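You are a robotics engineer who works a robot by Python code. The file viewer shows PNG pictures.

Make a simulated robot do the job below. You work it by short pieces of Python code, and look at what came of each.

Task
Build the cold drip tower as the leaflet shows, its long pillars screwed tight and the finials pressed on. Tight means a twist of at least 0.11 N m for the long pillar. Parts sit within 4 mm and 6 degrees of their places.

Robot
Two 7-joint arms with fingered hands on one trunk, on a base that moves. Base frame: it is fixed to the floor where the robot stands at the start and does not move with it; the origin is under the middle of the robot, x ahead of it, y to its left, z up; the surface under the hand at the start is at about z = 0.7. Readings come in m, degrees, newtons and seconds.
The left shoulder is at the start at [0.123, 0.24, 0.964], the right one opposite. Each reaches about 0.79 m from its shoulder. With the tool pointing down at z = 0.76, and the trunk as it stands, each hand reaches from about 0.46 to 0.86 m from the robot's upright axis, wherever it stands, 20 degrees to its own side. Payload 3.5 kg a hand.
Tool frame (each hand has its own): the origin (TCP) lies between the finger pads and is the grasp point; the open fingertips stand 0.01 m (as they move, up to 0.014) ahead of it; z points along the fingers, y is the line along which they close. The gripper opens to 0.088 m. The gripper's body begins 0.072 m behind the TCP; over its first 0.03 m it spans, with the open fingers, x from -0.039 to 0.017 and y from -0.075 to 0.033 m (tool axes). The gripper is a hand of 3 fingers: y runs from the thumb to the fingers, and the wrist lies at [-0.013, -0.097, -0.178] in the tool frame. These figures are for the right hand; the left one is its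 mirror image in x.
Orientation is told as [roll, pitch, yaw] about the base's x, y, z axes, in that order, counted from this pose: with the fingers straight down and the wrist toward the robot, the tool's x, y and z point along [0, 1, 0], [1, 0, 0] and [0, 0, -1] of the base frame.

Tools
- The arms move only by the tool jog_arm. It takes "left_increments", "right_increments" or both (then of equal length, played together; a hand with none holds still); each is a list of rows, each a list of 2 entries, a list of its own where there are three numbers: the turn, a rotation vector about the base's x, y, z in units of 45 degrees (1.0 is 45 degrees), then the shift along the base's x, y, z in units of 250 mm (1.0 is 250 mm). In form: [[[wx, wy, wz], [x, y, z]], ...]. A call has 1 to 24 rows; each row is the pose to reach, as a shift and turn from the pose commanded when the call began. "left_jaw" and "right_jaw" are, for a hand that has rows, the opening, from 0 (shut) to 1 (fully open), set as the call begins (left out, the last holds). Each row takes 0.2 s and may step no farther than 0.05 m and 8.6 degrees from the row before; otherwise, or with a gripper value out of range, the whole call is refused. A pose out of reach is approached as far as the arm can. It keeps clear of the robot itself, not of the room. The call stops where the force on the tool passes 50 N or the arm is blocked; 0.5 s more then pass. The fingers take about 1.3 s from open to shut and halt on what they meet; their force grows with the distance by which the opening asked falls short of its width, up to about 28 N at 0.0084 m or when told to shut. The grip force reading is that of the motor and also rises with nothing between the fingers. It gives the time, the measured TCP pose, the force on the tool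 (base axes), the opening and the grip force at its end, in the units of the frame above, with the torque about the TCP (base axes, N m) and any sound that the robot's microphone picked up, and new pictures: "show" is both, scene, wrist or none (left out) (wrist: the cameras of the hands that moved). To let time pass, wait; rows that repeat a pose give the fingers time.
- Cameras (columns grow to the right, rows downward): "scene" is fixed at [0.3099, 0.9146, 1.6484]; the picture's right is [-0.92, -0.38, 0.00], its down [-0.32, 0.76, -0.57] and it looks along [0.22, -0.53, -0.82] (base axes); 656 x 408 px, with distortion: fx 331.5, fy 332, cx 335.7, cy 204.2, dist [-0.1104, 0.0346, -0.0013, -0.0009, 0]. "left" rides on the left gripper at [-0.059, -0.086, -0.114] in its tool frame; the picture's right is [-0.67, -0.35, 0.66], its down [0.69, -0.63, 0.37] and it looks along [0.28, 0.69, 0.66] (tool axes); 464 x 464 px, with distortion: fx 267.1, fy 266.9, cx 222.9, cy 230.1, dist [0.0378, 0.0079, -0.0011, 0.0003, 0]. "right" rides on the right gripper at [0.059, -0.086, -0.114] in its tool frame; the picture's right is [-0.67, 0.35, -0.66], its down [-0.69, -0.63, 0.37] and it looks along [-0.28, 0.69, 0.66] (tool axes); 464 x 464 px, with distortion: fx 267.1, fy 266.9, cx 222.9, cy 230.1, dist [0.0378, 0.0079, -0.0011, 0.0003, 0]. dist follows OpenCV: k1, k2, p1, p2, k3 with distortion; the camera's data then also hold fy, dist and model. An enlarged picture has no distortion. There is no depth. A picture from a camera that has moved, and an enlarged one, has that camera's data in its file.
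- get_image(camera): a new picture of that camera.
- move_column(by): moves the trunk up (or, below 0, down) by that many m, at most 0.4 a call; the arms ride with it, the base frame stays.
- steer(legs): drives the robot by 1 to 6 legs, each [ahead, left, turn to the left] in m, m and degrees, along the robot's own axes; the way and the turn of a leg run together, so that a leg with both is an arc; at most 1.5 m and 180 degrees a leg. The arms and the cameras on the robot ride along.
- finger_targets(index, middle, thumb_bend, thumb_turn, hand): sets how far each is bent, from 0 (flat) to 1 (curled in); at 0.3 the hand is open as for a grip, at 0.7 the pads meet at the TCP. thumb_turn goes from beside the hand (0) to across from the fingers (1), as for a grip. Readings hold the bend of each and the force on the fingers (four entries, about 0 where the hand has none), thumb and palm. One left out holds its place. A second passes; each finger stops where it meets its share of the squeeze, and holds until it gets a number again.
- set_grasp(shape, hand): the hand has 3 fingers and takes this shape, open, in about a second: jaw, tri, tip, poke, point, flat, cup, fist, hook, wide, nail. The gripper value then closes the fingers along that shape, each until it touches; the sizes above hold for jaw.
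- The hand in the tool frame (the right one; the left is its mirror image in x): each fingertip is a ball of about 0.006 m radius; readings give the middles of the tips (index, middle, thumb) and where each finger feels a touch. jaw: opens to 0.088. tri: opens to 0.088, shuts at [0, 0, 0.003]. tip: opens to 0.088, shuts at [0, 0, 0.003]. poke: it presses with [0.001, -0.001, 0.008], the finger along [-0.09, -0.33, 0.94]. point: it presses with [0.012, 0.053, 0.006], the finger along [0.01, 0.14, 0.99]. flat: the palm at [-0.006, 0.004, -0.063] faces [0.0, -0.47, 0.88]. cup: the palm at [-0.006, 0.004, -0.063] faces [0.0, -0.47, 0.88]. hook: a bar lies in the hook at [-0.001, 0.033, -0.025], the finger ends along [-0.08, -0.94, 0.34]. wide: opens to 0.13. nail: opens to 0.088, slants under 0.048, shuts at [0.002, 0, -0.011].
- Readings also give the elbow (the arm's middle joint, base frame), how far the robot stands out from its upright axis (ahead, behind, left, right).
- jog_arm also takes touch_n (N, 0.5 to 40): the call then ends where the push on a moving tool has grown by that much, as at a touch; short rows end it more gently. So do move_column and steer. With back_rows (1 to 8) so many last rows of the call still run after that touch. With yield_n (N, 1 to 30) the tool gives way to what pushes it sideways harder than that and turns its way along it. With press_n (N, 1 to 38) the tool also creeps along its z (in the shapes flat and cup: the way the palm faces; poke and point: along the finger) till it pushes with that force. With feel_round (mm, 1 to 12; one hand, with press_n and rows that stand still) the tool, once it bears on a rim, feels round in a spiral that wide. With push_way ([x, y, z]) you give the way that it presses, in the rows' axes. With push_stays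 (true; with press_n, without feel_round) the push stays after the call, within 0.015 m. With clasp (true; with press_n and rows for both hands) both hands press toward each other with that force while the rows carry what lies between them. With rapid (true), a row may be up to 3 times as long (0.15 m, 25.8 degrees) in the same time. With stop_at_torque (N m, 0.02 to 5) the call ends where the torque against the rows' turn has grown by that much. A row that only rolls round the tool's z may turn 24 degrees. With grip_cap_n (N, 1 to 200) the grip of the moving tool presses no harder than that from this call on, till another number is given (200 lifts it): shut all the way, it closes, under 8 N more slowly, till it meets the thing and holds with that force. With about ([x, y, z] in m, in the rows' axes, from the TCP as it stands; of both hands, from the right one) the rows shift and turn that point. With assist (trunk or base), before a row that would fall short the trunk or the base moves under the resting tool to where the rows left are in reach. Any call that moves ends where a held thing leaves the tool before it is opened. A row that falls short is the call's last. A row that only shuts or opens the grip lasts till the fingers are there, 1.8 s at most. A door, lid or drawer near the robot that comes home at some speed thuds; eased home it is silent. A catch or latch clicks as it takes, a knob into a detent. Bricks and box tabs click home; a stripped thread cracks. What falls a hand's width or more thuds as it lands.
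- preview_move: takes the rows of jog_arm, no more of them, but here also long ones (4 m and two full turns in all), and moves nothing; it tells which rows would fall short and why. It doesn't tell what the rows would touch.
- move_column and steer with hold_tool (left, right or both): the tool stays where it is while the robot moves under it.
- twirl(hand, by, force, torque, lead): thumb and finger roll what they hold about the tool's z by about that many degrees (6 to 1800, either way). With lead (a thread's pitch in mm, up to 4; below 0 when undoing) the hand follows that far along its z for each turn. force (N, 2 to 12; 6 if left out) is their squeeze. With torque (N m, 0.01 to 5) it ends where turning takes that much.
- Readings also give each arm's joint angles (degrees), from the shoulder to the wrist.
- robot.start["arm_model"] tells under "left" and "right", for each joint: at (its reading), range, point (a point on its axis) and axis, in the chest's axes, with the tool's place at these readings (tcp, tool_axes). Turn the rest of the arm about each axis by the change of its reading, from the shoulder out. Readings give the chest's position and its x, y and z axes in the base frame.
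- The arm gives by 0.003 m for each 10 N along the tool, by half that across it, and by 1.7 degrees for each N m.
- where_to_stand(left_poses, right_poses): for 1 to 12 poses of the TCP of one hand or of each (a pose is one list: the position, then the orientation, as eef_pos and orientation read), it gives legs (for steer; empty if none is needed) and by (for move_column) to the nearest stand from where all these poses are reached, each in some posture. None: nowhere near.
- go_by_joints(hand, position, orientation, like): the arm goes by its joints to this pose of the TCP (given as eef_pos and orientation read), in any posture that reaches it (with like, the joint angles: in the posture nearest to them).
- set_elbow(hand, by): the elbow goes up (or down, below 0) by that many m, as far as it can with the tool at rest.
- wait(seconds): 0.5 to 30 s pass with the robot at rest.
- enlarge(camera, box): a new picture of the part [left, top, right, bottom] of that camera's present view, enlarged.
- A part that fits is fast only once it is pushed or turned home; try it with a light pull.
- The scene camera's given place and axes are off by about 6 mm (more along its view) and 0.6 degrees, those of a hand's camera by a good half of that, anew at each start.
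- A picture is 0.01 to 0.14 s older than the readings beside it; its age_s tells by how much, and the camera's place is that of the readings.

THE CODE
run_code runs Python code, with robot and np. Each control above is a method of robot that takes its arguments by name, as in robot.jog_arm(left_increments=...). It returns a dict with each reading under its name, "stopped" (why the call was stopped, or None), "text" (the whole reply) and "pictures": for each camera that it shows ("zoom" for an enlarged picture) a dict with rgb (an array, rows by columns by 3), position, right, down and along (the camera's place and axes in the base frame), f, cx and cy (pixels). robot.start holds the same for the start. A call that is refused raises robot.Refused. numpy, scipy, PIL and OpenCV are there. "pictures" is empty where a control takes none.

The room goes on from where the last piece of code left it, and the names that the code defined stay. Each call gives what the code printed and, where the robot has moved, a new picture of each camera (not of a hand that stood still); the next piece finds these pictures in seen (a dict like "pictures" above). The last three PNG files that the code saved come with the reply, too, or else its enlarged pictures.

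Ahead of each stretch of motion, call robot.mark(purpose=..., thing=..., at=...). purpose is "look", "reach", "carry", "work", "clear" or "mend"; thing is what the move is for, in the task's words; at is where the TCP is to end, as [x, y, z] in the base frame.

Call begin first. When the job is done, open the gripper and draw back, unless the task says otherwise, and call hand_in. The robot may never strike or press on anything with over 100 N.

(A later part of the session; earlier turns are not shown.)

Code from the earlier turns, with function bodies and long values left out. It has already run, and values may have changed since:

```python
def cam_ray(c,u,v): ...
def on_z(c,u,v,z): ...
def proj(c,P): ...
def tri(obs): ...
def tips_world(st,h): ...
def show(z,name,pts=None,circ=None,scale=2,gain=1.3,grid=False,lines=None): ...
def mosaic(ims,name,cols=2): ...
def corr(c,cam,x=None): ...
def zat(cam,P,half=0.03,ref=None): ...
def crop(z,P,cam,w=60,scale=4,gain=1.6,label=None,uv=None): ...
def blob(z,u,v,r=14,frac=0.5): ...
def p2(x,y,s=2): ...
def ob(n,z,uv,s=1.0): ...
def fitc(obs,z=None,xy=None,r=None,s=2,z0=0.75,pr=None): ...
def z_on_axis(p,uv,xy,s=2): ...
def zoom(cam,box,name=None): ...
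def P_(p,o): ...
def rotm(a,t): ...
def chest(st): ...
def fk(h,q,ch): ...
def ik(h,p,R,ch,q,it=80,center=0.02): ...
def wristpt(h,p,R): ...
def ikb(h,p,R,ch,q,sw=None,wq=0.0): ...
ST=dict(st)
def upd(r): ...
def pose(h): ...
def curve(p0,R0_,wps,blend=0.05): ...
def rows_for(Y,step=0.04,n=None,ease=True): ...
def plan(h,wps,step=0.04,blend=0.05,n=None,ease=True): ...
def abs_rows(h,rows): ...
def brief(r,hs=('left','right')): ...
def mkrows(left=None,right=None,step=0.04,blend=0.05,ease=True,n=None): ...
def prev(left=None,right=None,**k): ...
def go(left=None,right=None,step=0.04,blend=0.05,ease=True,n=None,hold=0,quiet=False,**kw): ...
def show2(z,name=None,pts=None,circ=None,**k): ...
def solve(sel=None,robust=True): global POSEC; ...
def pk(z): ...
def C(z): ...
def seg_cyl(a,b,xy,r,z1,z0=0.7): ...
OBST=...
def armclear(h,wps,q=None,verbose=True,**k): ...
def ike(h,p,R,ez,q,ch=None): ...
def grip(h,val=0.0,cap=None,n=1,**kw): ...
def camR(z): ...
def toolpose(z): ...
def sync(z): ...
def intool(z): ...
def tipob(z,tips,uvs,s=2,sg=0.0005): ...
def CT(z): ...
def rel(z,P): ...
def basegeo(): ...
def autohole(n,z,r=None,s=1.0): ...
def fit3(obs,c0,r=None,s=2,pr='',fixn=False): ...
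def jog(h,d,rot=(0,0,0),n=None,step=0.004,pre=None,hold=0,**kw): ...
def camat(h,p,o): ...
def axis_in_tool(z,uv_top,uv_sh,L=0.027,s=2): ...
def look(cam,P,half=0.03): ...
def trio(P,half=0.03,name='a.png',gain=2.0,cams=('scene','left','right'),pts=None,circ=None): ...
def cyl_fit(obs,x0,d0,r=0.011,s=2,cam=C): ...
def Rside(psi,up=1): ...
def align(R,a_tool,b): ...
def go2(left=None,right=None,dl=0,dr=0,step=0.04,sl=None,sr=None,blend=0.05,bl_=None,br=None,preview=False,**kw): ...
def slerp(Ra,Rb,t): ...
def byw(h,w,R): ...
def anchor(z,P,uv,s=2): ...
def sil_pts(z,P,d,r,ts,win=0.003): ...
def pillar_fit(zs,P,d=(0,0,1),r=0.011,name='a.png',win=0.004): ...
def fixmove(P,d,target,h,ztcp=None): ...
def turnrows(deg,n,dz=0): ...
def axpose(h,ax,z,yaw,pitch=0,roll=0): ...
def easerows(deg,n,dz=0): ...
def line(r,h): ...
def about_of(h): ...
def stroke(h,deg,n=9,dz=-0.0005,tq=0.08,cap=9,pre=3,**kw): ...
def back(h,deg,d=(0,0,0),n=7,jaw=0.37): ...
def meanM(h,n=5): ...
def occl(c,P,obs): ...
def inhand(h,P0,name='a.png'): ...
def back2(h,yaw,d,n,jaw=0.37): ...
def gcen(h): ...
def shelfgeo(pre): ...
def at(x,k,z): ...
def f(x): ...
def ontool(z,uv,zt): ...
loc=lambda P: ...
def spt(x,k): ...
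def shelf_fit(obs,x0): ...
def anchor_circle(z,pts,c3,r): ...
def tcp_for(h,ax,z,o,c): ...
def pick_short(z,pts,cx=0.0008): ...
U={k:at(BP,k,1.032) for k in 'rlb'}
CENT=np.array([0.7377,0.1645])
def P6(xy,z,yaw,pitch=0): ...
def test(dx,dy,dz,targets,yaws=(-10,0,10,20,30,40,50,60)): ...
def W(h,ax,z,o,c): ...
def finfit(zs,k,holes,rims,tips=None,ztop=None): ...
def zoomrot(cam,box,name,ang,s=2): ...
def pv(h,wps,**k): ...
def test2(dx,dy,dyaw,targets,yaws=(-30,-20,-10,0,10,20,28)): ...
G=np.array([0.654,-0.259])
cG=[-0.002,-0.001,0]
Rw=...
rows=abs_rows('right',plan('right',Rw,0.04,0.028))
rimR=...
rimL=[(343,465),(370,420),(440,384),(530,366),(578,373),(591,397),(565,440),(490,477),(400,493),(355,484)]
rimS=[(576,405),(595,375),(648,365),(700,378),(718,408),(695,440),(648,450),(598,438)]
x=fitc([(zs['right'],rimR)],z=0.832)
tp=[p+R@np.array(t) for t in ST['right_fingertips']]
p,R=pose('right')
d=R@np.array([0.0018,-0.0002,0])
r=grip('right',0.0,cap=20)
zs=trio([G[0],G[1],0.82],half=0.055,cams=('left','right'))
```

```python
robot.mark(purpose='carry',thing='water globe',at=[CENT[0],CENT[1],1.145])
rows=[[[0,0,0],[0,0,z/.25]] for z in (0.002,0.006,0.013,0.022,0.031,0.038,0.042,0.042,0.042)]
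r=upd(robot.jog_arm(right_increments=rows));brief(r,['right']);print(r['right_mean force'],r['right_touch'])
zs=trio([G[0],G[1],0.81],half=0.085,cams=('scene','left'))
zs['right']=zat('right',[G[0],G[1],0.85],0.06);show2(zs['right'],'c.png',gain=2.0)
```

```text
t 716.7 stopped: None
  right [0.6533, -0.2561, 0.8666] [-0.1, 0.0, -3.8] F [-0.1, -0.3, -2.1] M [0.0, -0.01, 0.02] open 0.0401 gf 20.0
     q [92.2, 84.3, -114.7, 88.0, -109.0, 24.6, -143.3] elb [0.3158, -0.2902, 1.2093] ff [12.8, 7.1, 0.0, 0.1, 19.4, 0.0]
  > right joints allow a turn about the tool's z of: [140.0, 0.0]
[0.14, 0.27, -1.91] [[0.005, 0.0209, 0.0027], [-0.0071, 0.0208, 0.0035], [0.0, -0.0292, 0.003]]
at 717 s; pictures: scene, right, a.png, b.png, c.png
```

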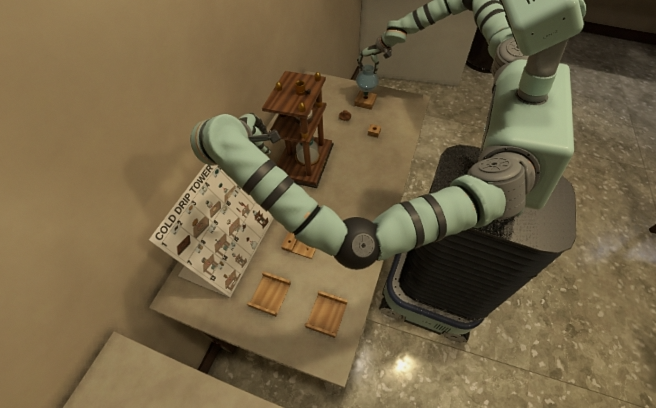

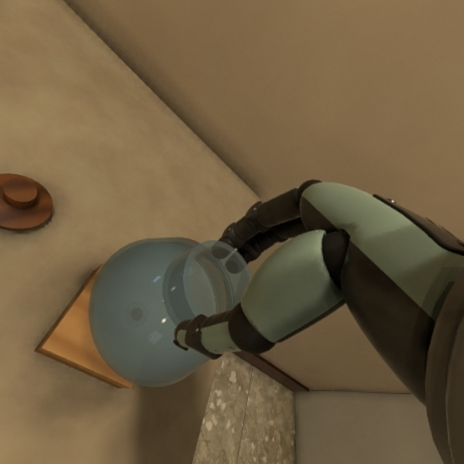

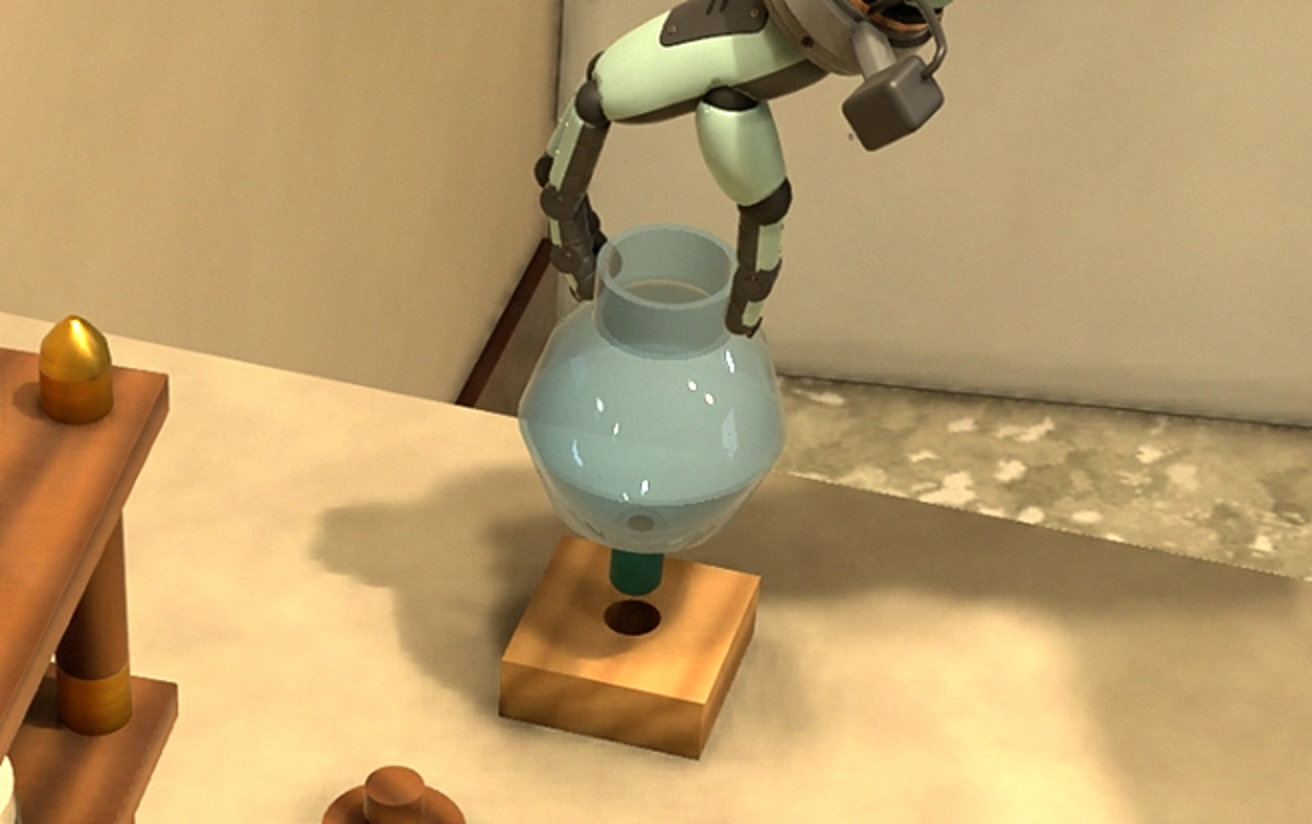

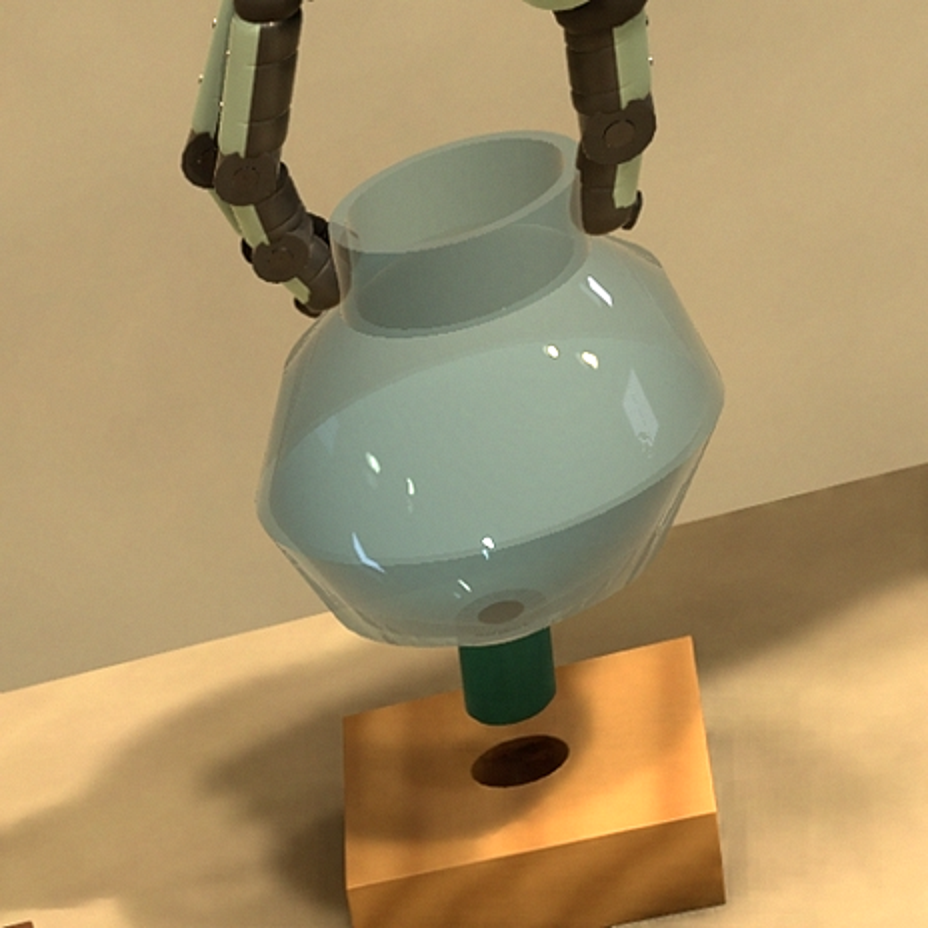

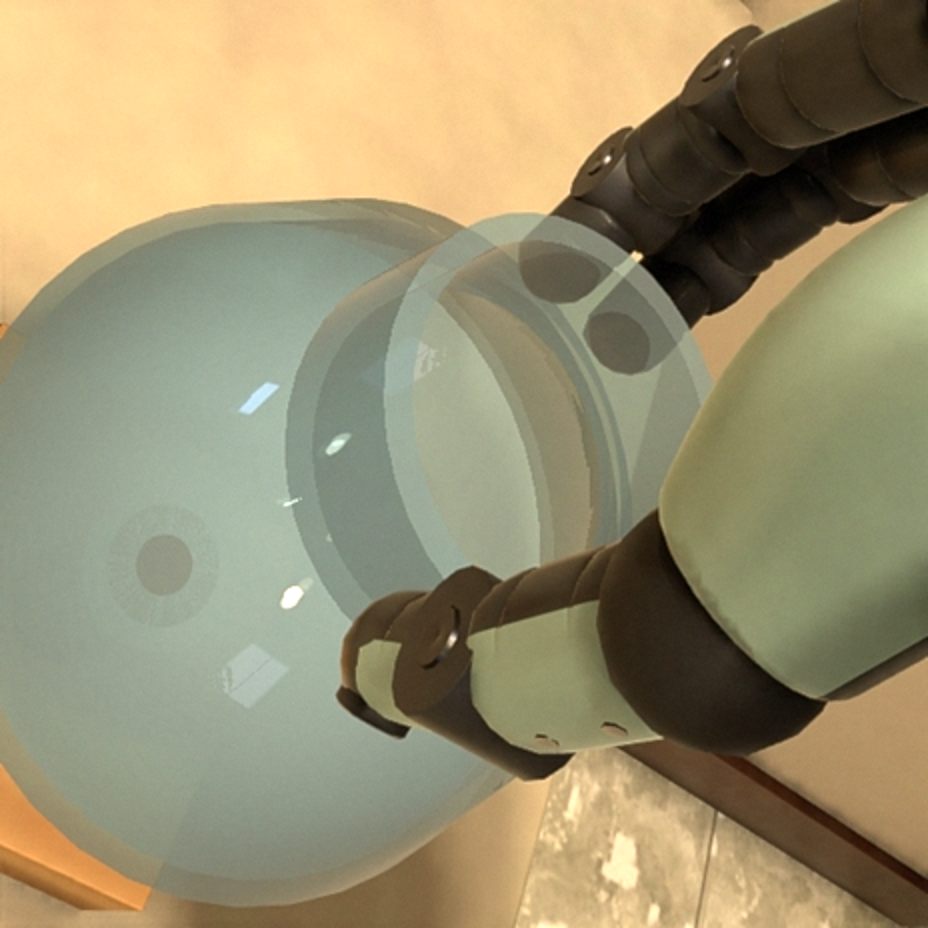

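```python
p,R=pose('right')
xr=fitc([(zs['right'],[(528,212),(470,228),(415,275),(388,350),(388,440),(410,520),(437,572),(710,385),(670,305),(600,238)])],r=0.0256,z0=0.874,pr='rim');tg=rel(zs['right'],xr);print('rim in tool',tg)
anchor_circle(zs['left'],[(331,222),(360,183),(430,147),(520,130),(570,138),(550,200),(480,236),(390,254),(345,246)],xr[:3],0.0256)
anchor_circle(zs['scene'],[(598,265),(620,234),(668,223),(720,236),(738,262),(715,297),(668,308),(620,296)],xr[:3],0.0256)
dot=tri([(C(zs['right']),*p2(164,565)),(C(zs['left']),*p2(502,612)),(C(zs['scene']),*p2(641,522))]);print('dot',dot,dot[0]-xr[:3])
ax=(dot[0]-xr[:3]);ax/=np.linalg.norm(ax)
for L in (0.125,0.13,0.135):
    P=xr[:3]+ax*L;print(L,P,(proj(C(zs['left']),P)[0]+.5)*2,(proj(C(zs['scene']),P)[0]+.5)*2)
cG=[tg[0],tg[1],0]
Rw=[([0.652,-0.25,0.95],[0,0,-4]),([0.655,-0.10,1.17],[0,0,-2]),([0.675,0.03,1.198],[0,0,0]),W('right',CENT,1.197,[0,0,0],cG),W('right',CENT,1.189,[0,0,0],cG)]
armclear('right',Rw);r=go2(right=Rw+[W('right',CENT,1.148,[0,0,0],cG)],sr=0.032,br=0.05,preview=True)
rows=abs_rows('right',plan('right',Rw,0.03,0.05));print(len(rows),np.array([a for a,b in rows]).round(3))
```

```text
rim [ 0.6515 -0.2566  0.8749  0.0256] rms mm 0.16
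rim in tool [-0.0008 -0.0034 -0.0081]
left anchored [ 1.6  0.6 -1. ]
scene anchored [ 0.1  0.3 -0.5]
dot (array([ 0.6536, -0.2563,  0.7693]), [8.154897269374364e-05, 0.0003864984887237743, 0.0004344549395740951]) [ 0.0021  0.0003 -0.1056]
0.125 [ 0.6539 -0.2563  0.7499] [510.2977 680.5549] [636.5791 567.3234]
0.13 [ 0.654  -0.2563  0.7449] [512.3376 698.2271] [635.4124 578.4383]
0.135 [ 0.6541 -0.2562  0.7399] [514.3624 715.7683] [634.2524 589.4895]
right end q [ 129.   32. -101.   52. -101.   81. -156.] elbow [ 0.422 -0.024  1.322] err 0.0 close: {}
24 every row is in reach
right fingertips at the last pose, as now bent (base frame): [[0.766, 0.17, 1.145], [0.765, 0.156, 1.145], [0.71, 0.166, 1.145]]
24 [[ 0.653 -0.255  0.882]
 [ 0.653 -0.253  0.91 ]
 [ 0.652 -0.248  0.938]
 [ 0.652 -0.238  0.964]
 [ 0.653 -0.224  0.988]
 [ 0.653 -0.208  1.011]
 [ 0.653 -0.193  1.034]
 [ 0.653 -0.177  1.057]
 [ 0.654 -0.161  1.081]
 [ 0.654 -0.145  1.104]
 [ 0.654 -0.129  1.127]
 [ 0.655 -0.112  1.149]
 [ 0.657 -0.09   1.166]
 [ 0.661 -0.064  1.177]
 [ 0.665 -0.037  1.183]
 [ 0.669 -0.01   1.189]
 [ 0.675  0.017  1.194]
 [ 0.683  0.043  1.197]
 [ 0.694  0.069  1.198]
 [ 0.706  0.094  1.198]
 [ 0.719  0.12   1.197]
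 [ 0.731  0.145  1.197]
 [ 0.74   0.162  1.197]
 [ 0.741  0.165  1.189]]
at 717 s; pictures: scene
```

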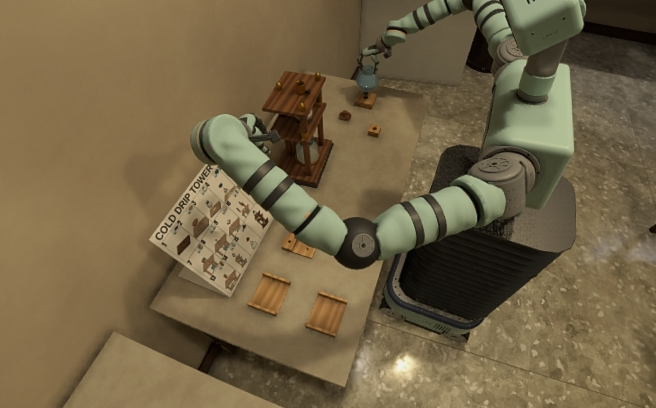

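```python
o=[0,1.1,0]
Rw=[([0.652,-0.25,0.95],[0,0.3,-4]),([0.655,-0.10,1.17],[0,1.1,-2]),([0.675,0.03,1.198],o),W('right',CENT,1.197,o,cG),W('right',CENT,1.186,o,cG)]
print(len(plan('right',Rw,0.031,0.05)))
r=go2(right=Rw,sr=0.031,br=0.05)
zs=trio([CENT[0],CENT[1],1.075],half=0.05,cams=('scene','left'))
zs['right']=zat('right',[CENT[0],CENT[1],1.12],0.075);show2(zs['right'],'c.png',gain=2.0)
```

```text
23
t 722.5 stopped: None
  right [0.7409, 0.1656, 1.1858] [0.0, 0.6, -0.2] F [-0.2, -1.1, -2.1] M [-0.02, -0.04, -0.02] open 0.0389 gf 19.8
     q [129.2, 32.7, -101.1, 53.5, -100.6, 81.2, -155.5] elb [0.4184, -0.0281, 1.3269] ff [13.5, 6.9, 0.0, 0.0, 20.0, 0.0]
  > right joints allow a turn about the tool's z of: [40.0, -10.0]
at 723 s; pictures: scene, right, a.png, b.png, c.png
```

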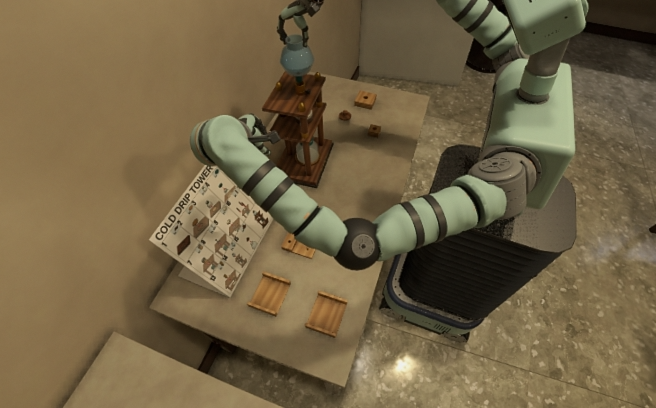

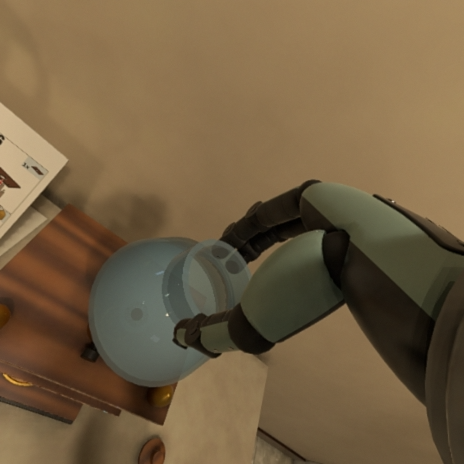

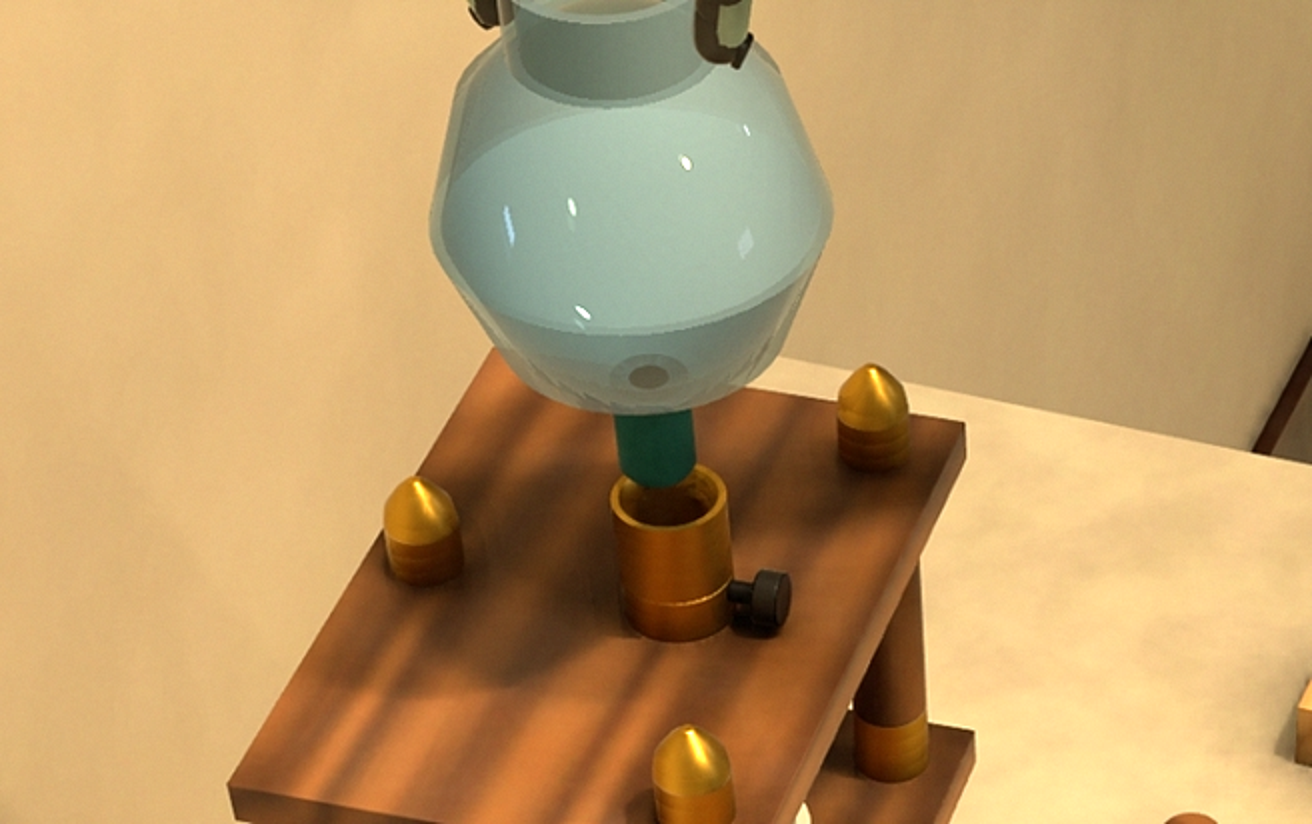

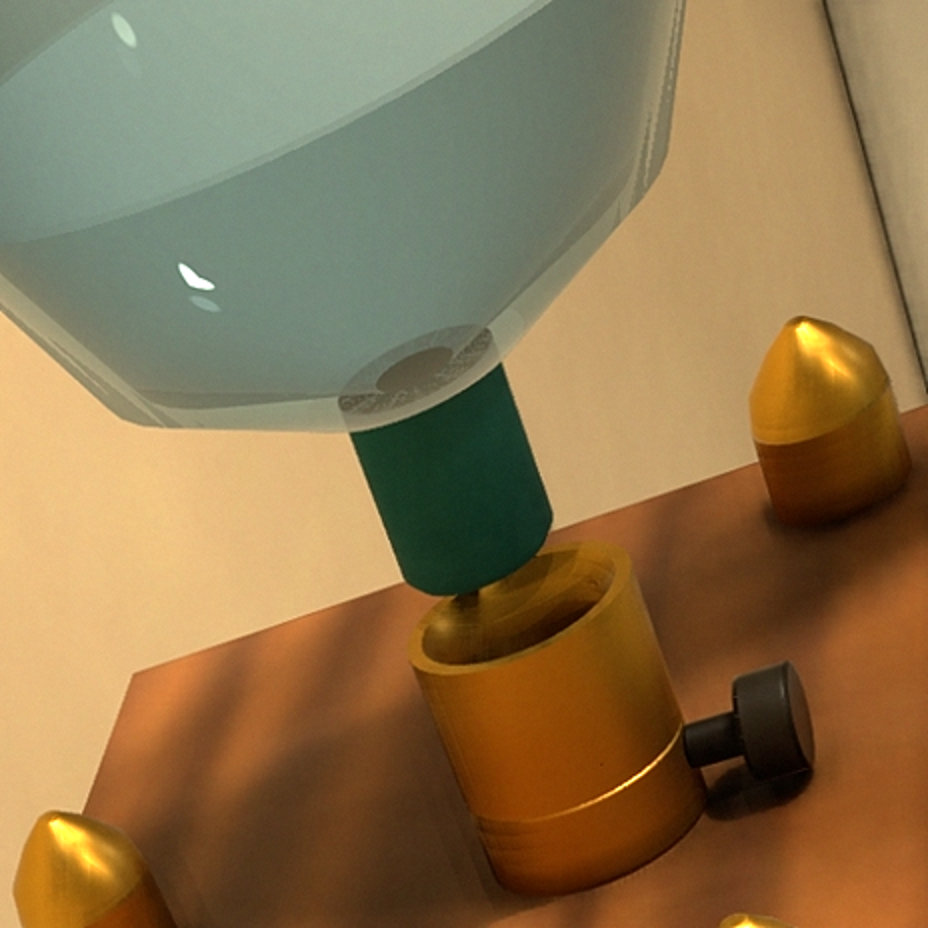

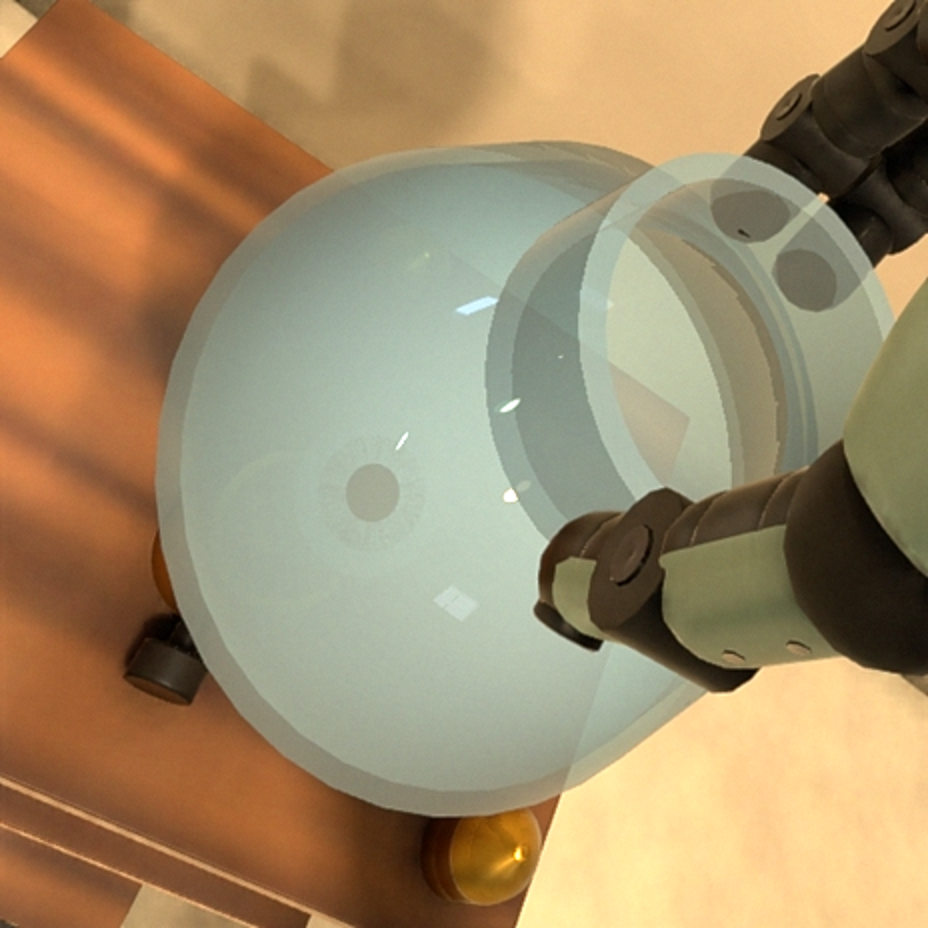

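```python
VT=np.array([CENT[0],CENT[1],1.054])
anchor_circle(zs['left'],[(410,655),(440,603),(590,541),(630,560),(600,615),(520,655),(445,675)],VT,0.0149)
anchor_circle(zs['scene'],[(611,503),(625,478),(710,467),(729,490),(705,521),(668,528),(625,520)],VT,0.0149)
ft=[on_z(C(zs['left']),*p2(801,319),1.046),on_z(C(zs['scene']),*p2(870,365),1.046)];print('finial r tip',ft,U['r'])
print(anchor(zs['right'],[U['r'][0],U['r'][1],1.046],(519,853))*1000)
kn=VT+[-0.0295*np.cos(np.radians(7)),-0.0295*np.sin(np.radians(7)),-0.0255]
print('knob pred',(proj(C(zs['right']),kn)[0]+.5)*2,(proj(C(zs['left']),kn)[0]+.5)*2)
dot=tri([(C(zs['right']),*p2(372,492)),(C(zs['left']),*p2(414,371)),(C(zs['scene']),*p2(648,377))]);print('dot',(dot[0]-VT)*1000,dot[1])
xr=fitc([(zs['right'],[(720,153),(665,168),(612,212),(583,285),(583,370),(603,445),(630,497),(893,325),(860,245),(790,178)])],r=0.0256,z0=1.194,pr='rim');print((xr[:3]-VT)*1000,rel(zs['right'],xr))
ax=dot[0]-xr[:3];print(np.linalg.norm(ax));ax/=np.linalg.norm(ax);sb=dot[0]+ax*0.0244;print('stem bottom',(sb-VT)*1000,ax)
for c,nm in zip(zs,'abc'): show2(zs[c],nm+'.png',pts=[kn,dot[0]],circ=[(VT,0.0149),(sb,0.0095),(VT-[0,0,0.034],0.0149)],gain=2.0)
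```

```text
left anchored [-0.1  0.1 -0.4]
scene anchored [ 0.3  0.8 -0.7]
finial r tip [array([0.7171, 0.0823, 1.046 ]), array([0.7182, 0.0811, 1.046 ])] [0.7177 0.0839 1.032 ]
[ 1.4746 -0.3391  0.5355]
knob pred [156.4042 696.3496] [801.0833 709.3576]
dot [ 2.4458  0.0437 33.8933] [0.0006024723076650321, 0.0004962020924896057, 0.0006315753916776321]
rim [0.7399 0.1646 1.1939 0.0256] rms mm 0.28
[  2.2323   0.092  139.9301] [-0.0005 -0.0031 -0.0079]
0.10603701413597881
stem bottom [2.4949 0.0326 9.4934] [ 0.002  -0.0005 -1.    ]
at 723 s; pictures: a.png, b.png, c.png
```

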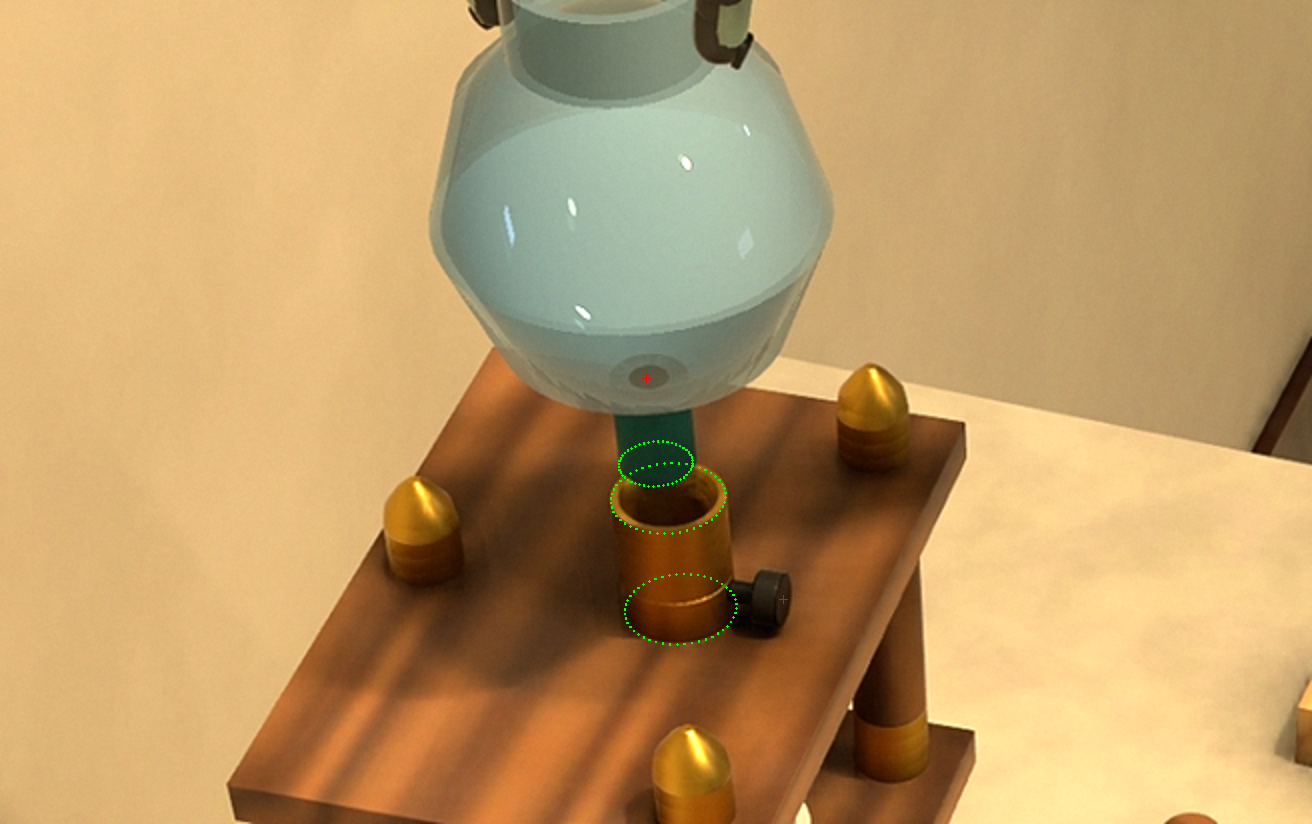

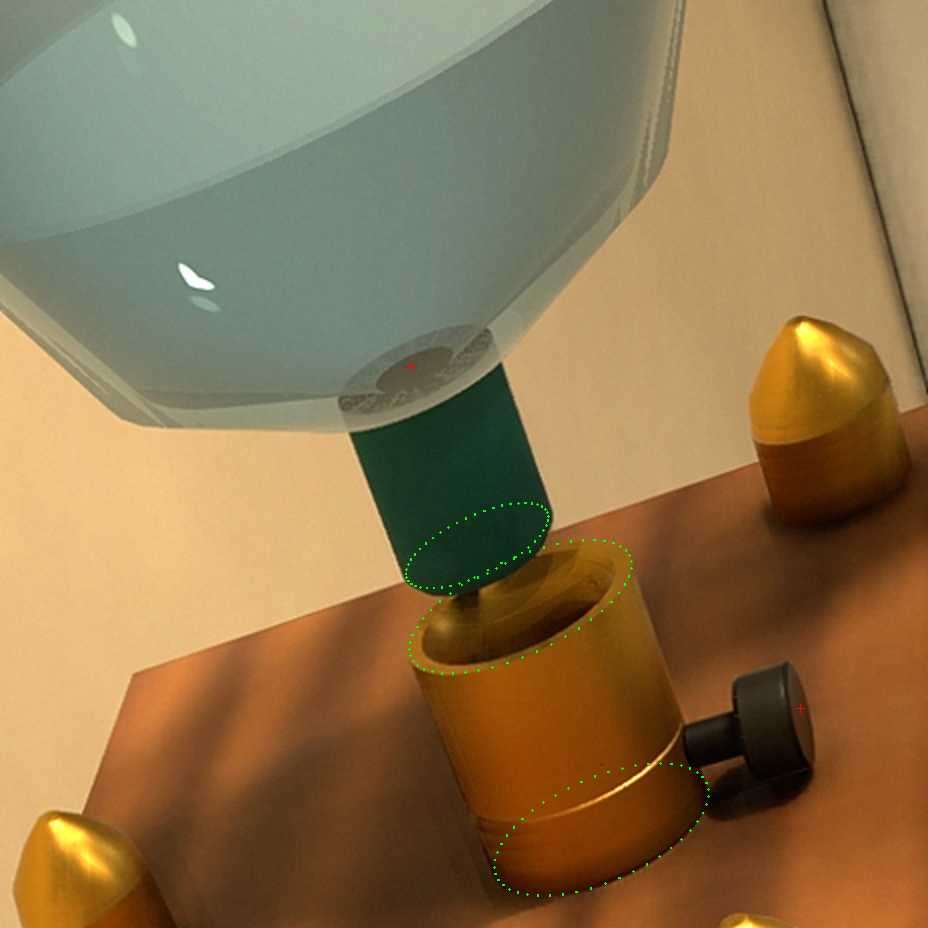

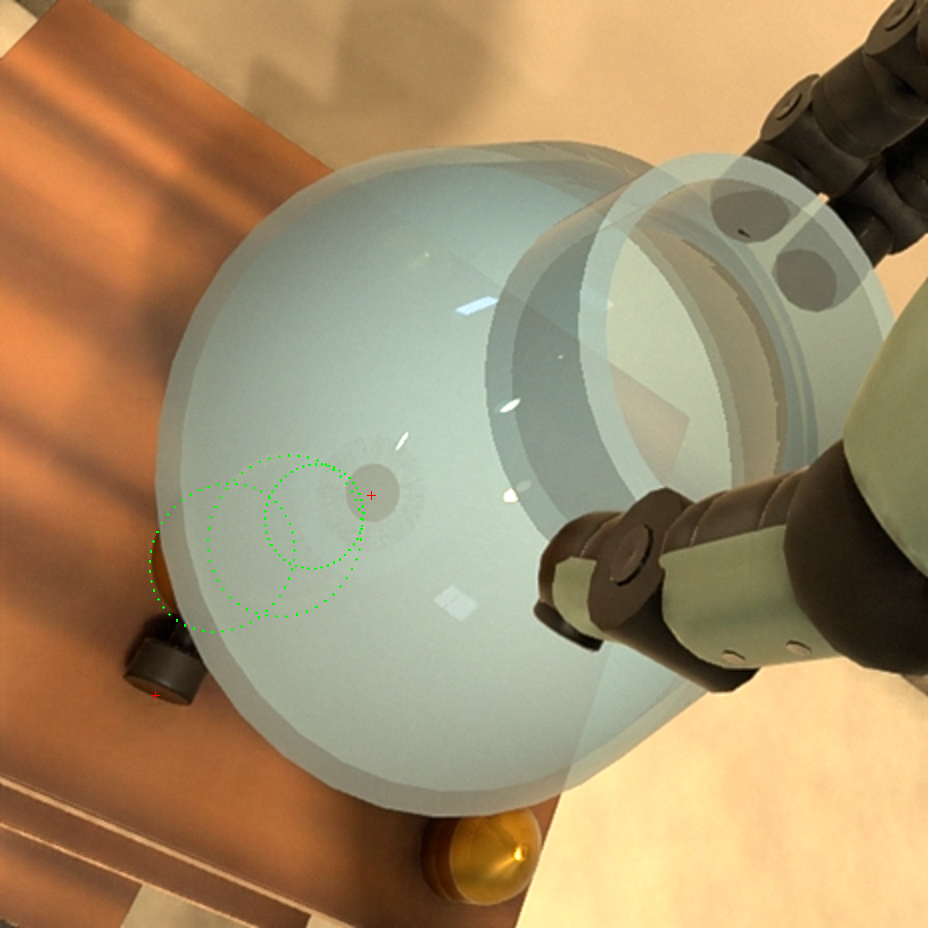

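```python
r=jog('right',[-0.0022,0.0003,-0.038],step=0.003,pre=0.16,touch_n=4,hold=2)
zs=trio([CENT[0],CENT[1],1.06],half=0.05,cams=('left',))
z=zat('scene',[CENT[0],CENT[1],1.09],0.07);show2(z,'b.png',gain=2.0)
```

```text
t 725.5 stopped: stopped in row 12 (right hand): the force on the tool changed by as much as was asked; the commanded pose now lies on the row's line, as far along as the tool got
  right [0.7412, 0.1651, 1.1568] [0.1, 0.8, -0.2] F [0.1, -0.4, 0.0] M [-0.01, 0.0, 0.02] open 0.0384 gf 19.7
     q [127.2, 34.3, -101.4, 59.0, -102.3, 77.8, -150.0] elb [0.4226, -0.0381, 1.3209] ff [13.1, 7.4, 0.0, 0.1, 20.2, 0.0]
  > right joints allow a turn about the tool's z of: [40.0, -20.0]
  > stopped in row 12 (right hand): the force on the tool changed by as much as was asked; the commanded pose now lies on the row's line, as far along as the tool got
at 726 s; pictures: scene, right, a.png, b.png
```

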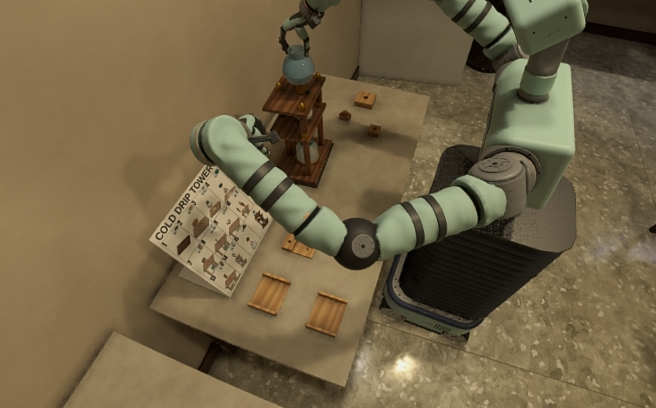

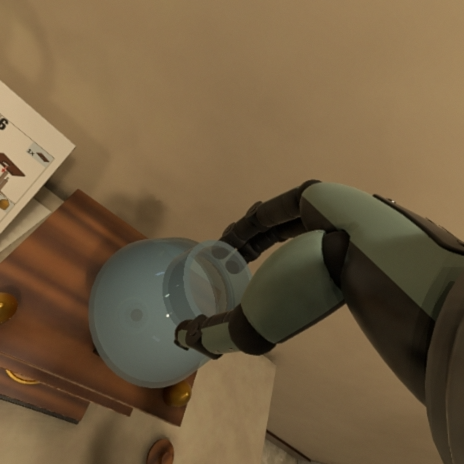

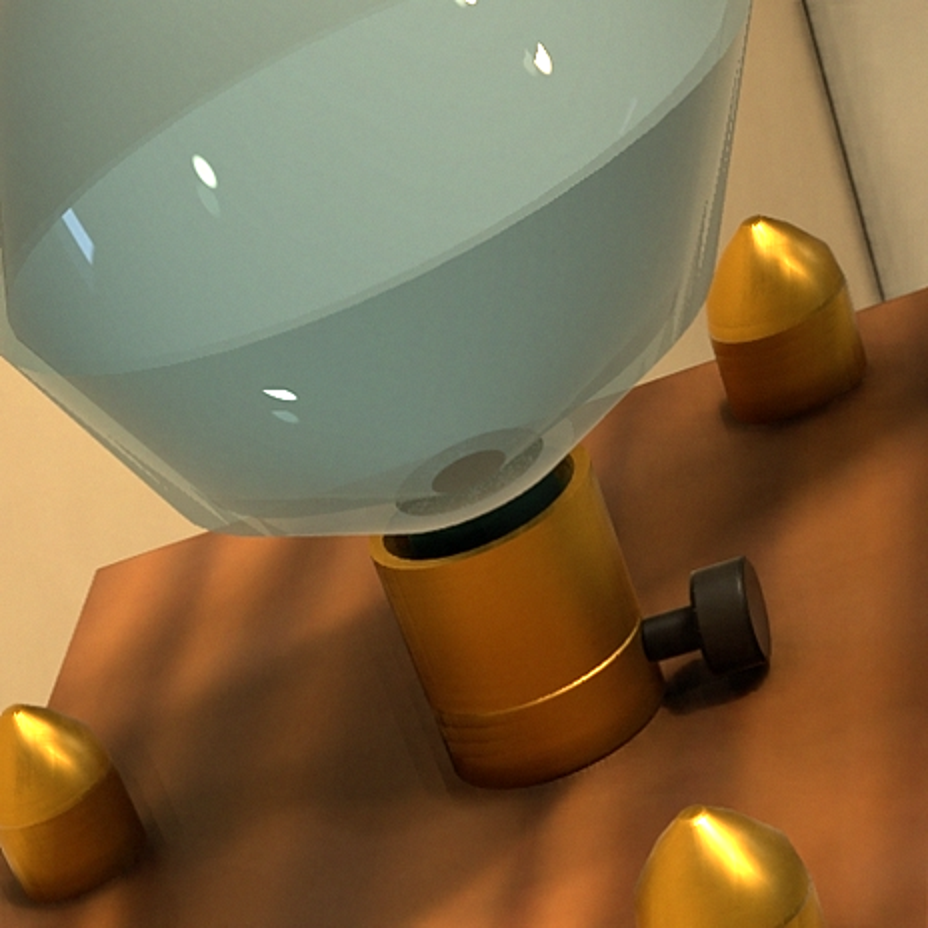

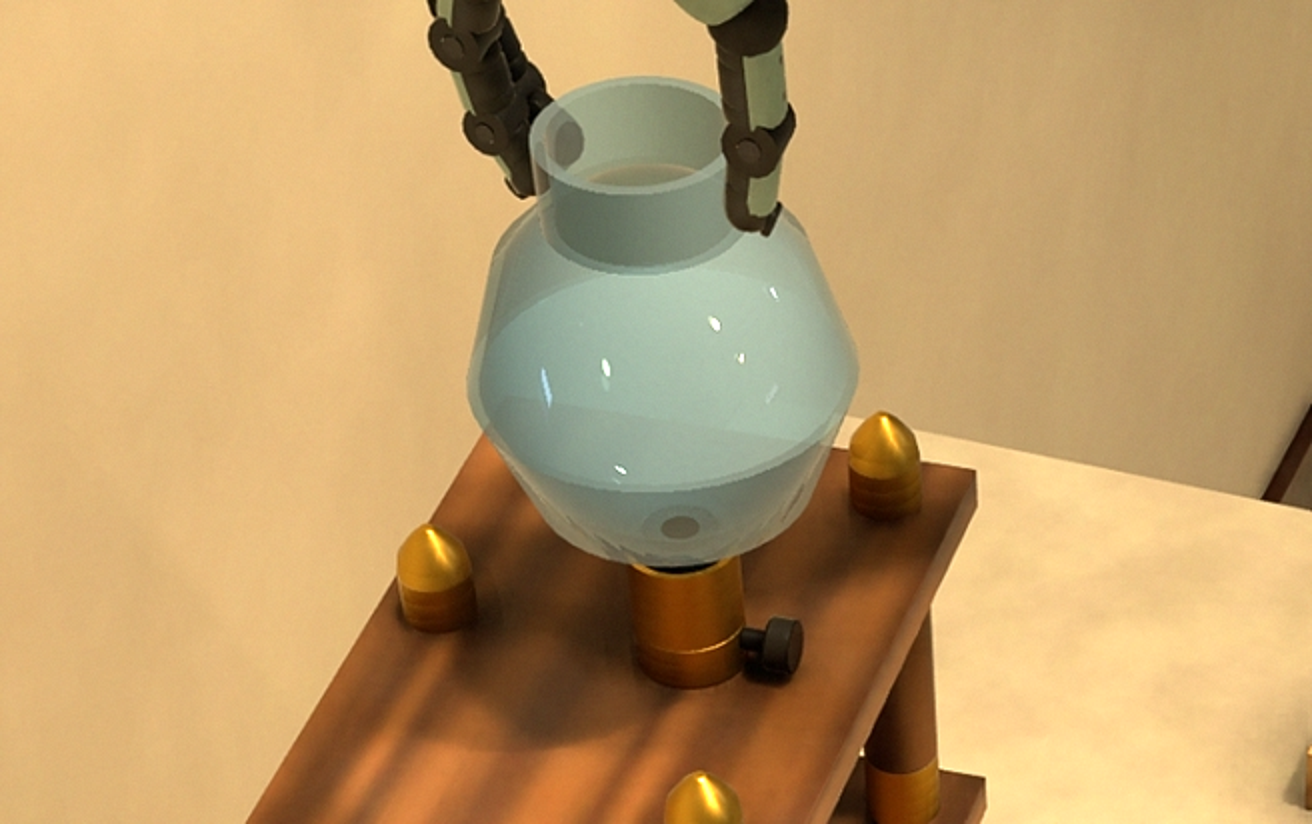

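```python
def globe_meas(zl,uvdot,rimL):
    anchor_circle(zl,rimL,VT,0.0149)
    c=C(zl);d=cam_ray(c,*p2(*uvdot))[0];o_=c['position'];t=((VT-o_)[:2]@d[:2])/(d[:2]@d[:2]);return (o_+d*t-VT)*1000
print('dot vs valve top',globe_meas(zs['left'],(469,471),[(371,550),(385,566),(420,569),(480,556),(540,527),(577,492),(589,462)]))
robot.mark(purpose='work',thing='water globe',at=[0.7412,0.1651,1.155])
r=jog('right',[0,0,0],n=5,press_n=5)
zs=trio([CENT[0],CENT[1],1.06],half=0.05,cams=('left',))
```

```text
left anchored [-0.   0.  -0.1]
dot vs valve top [-0.1794 -0.0713  4.7512]
t 726.9 stopped: None
  right [0.7403, 0.1656, 1.1569] [0.0, 0.7, -0.2] F [0.0, -0.5, 3.1] M [0.02, 0.02, 0.03] open 0.0389 gf 19.9
     q [127.1, 34.2, -101.4, 59.1, -102.4, 77.7, -149.8] elb [0.425, -0.0383, 1.321] ff [13.4, 7.1, 0.0, 0.1, 20.1, 0.0]
  > right joints allow a turn about the tool's z of: [40.0, -20.0]
at 727 s; pictures: scene, a.png
```

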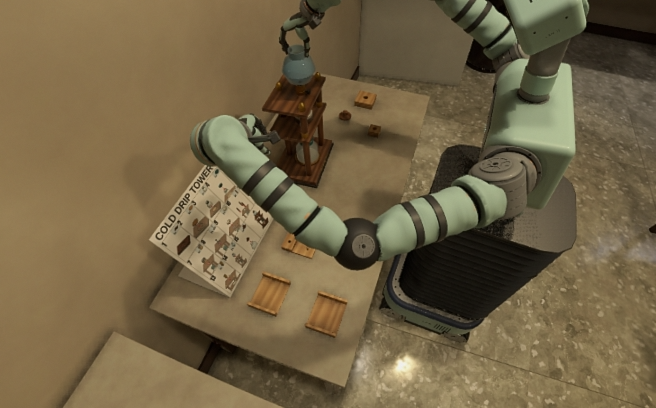

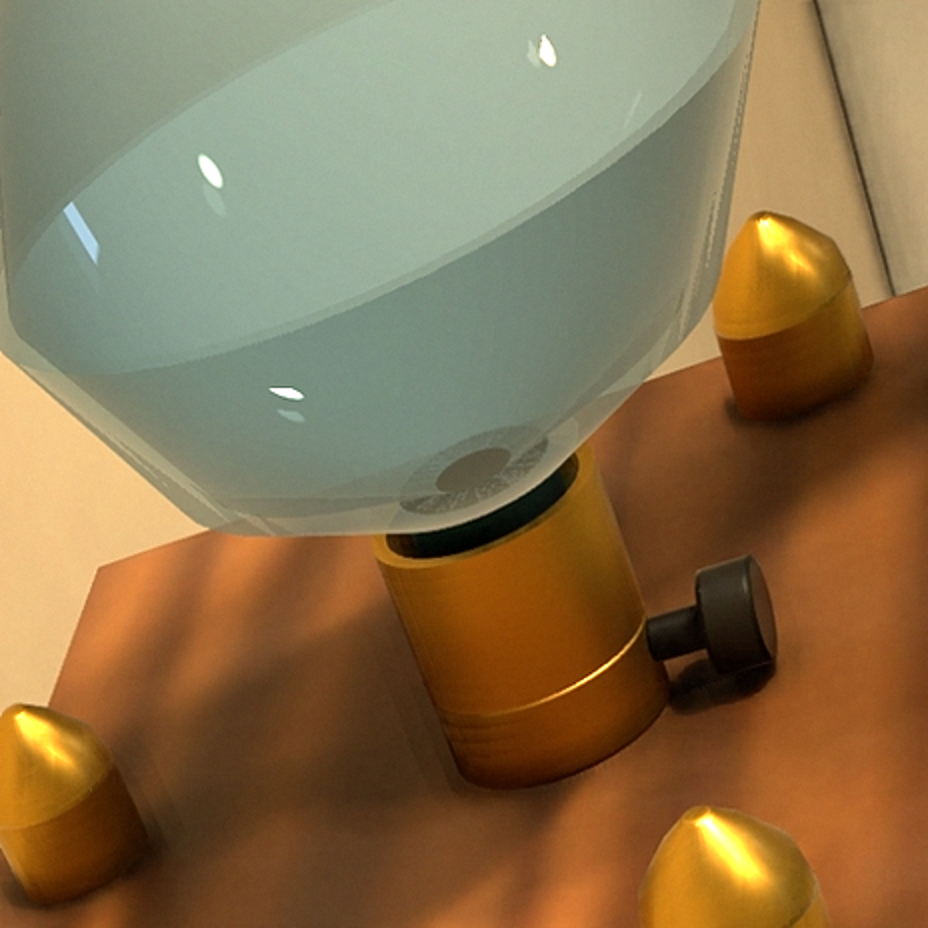

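```python
robot.mark(purpose='clear',thing='water globe',at=[0.7403,0.1656,1.195])
r=jog('right',[0,0,0.001],n=3,right_jaw=0.066/0.088)
zs=trio([CENT[0],CENT[1],1.11],half=0.08,cams=('scene','left'))
zs['right']=zat('right',[CENT[0],CENT[1],1.14],0.06);show2(zs['right'],'c.png',gain=2.0)
```

```text
t 729.3 stopped: None
  right [0.739, 0.1655, 1.1546] [0.0, 0.7, -0.2] F [0.7, 1.0, -0.1] M [0.0, 0.02, -0.01] open 0.0668 gf 0.0
     q [127.1, 34.3, -101.5, 59.5, -102.5, 77.5, -149.4] elb [0.4266, -0.0375, 1.319] ff [0.0, 0.0, 0.0, 0.0, 0.0, 0.1]
  > right joints allow a turn about the tool's z of: [40.0, -20.0]
at 729 s; pictures: scene, right, a.png, b.png, c.png
```

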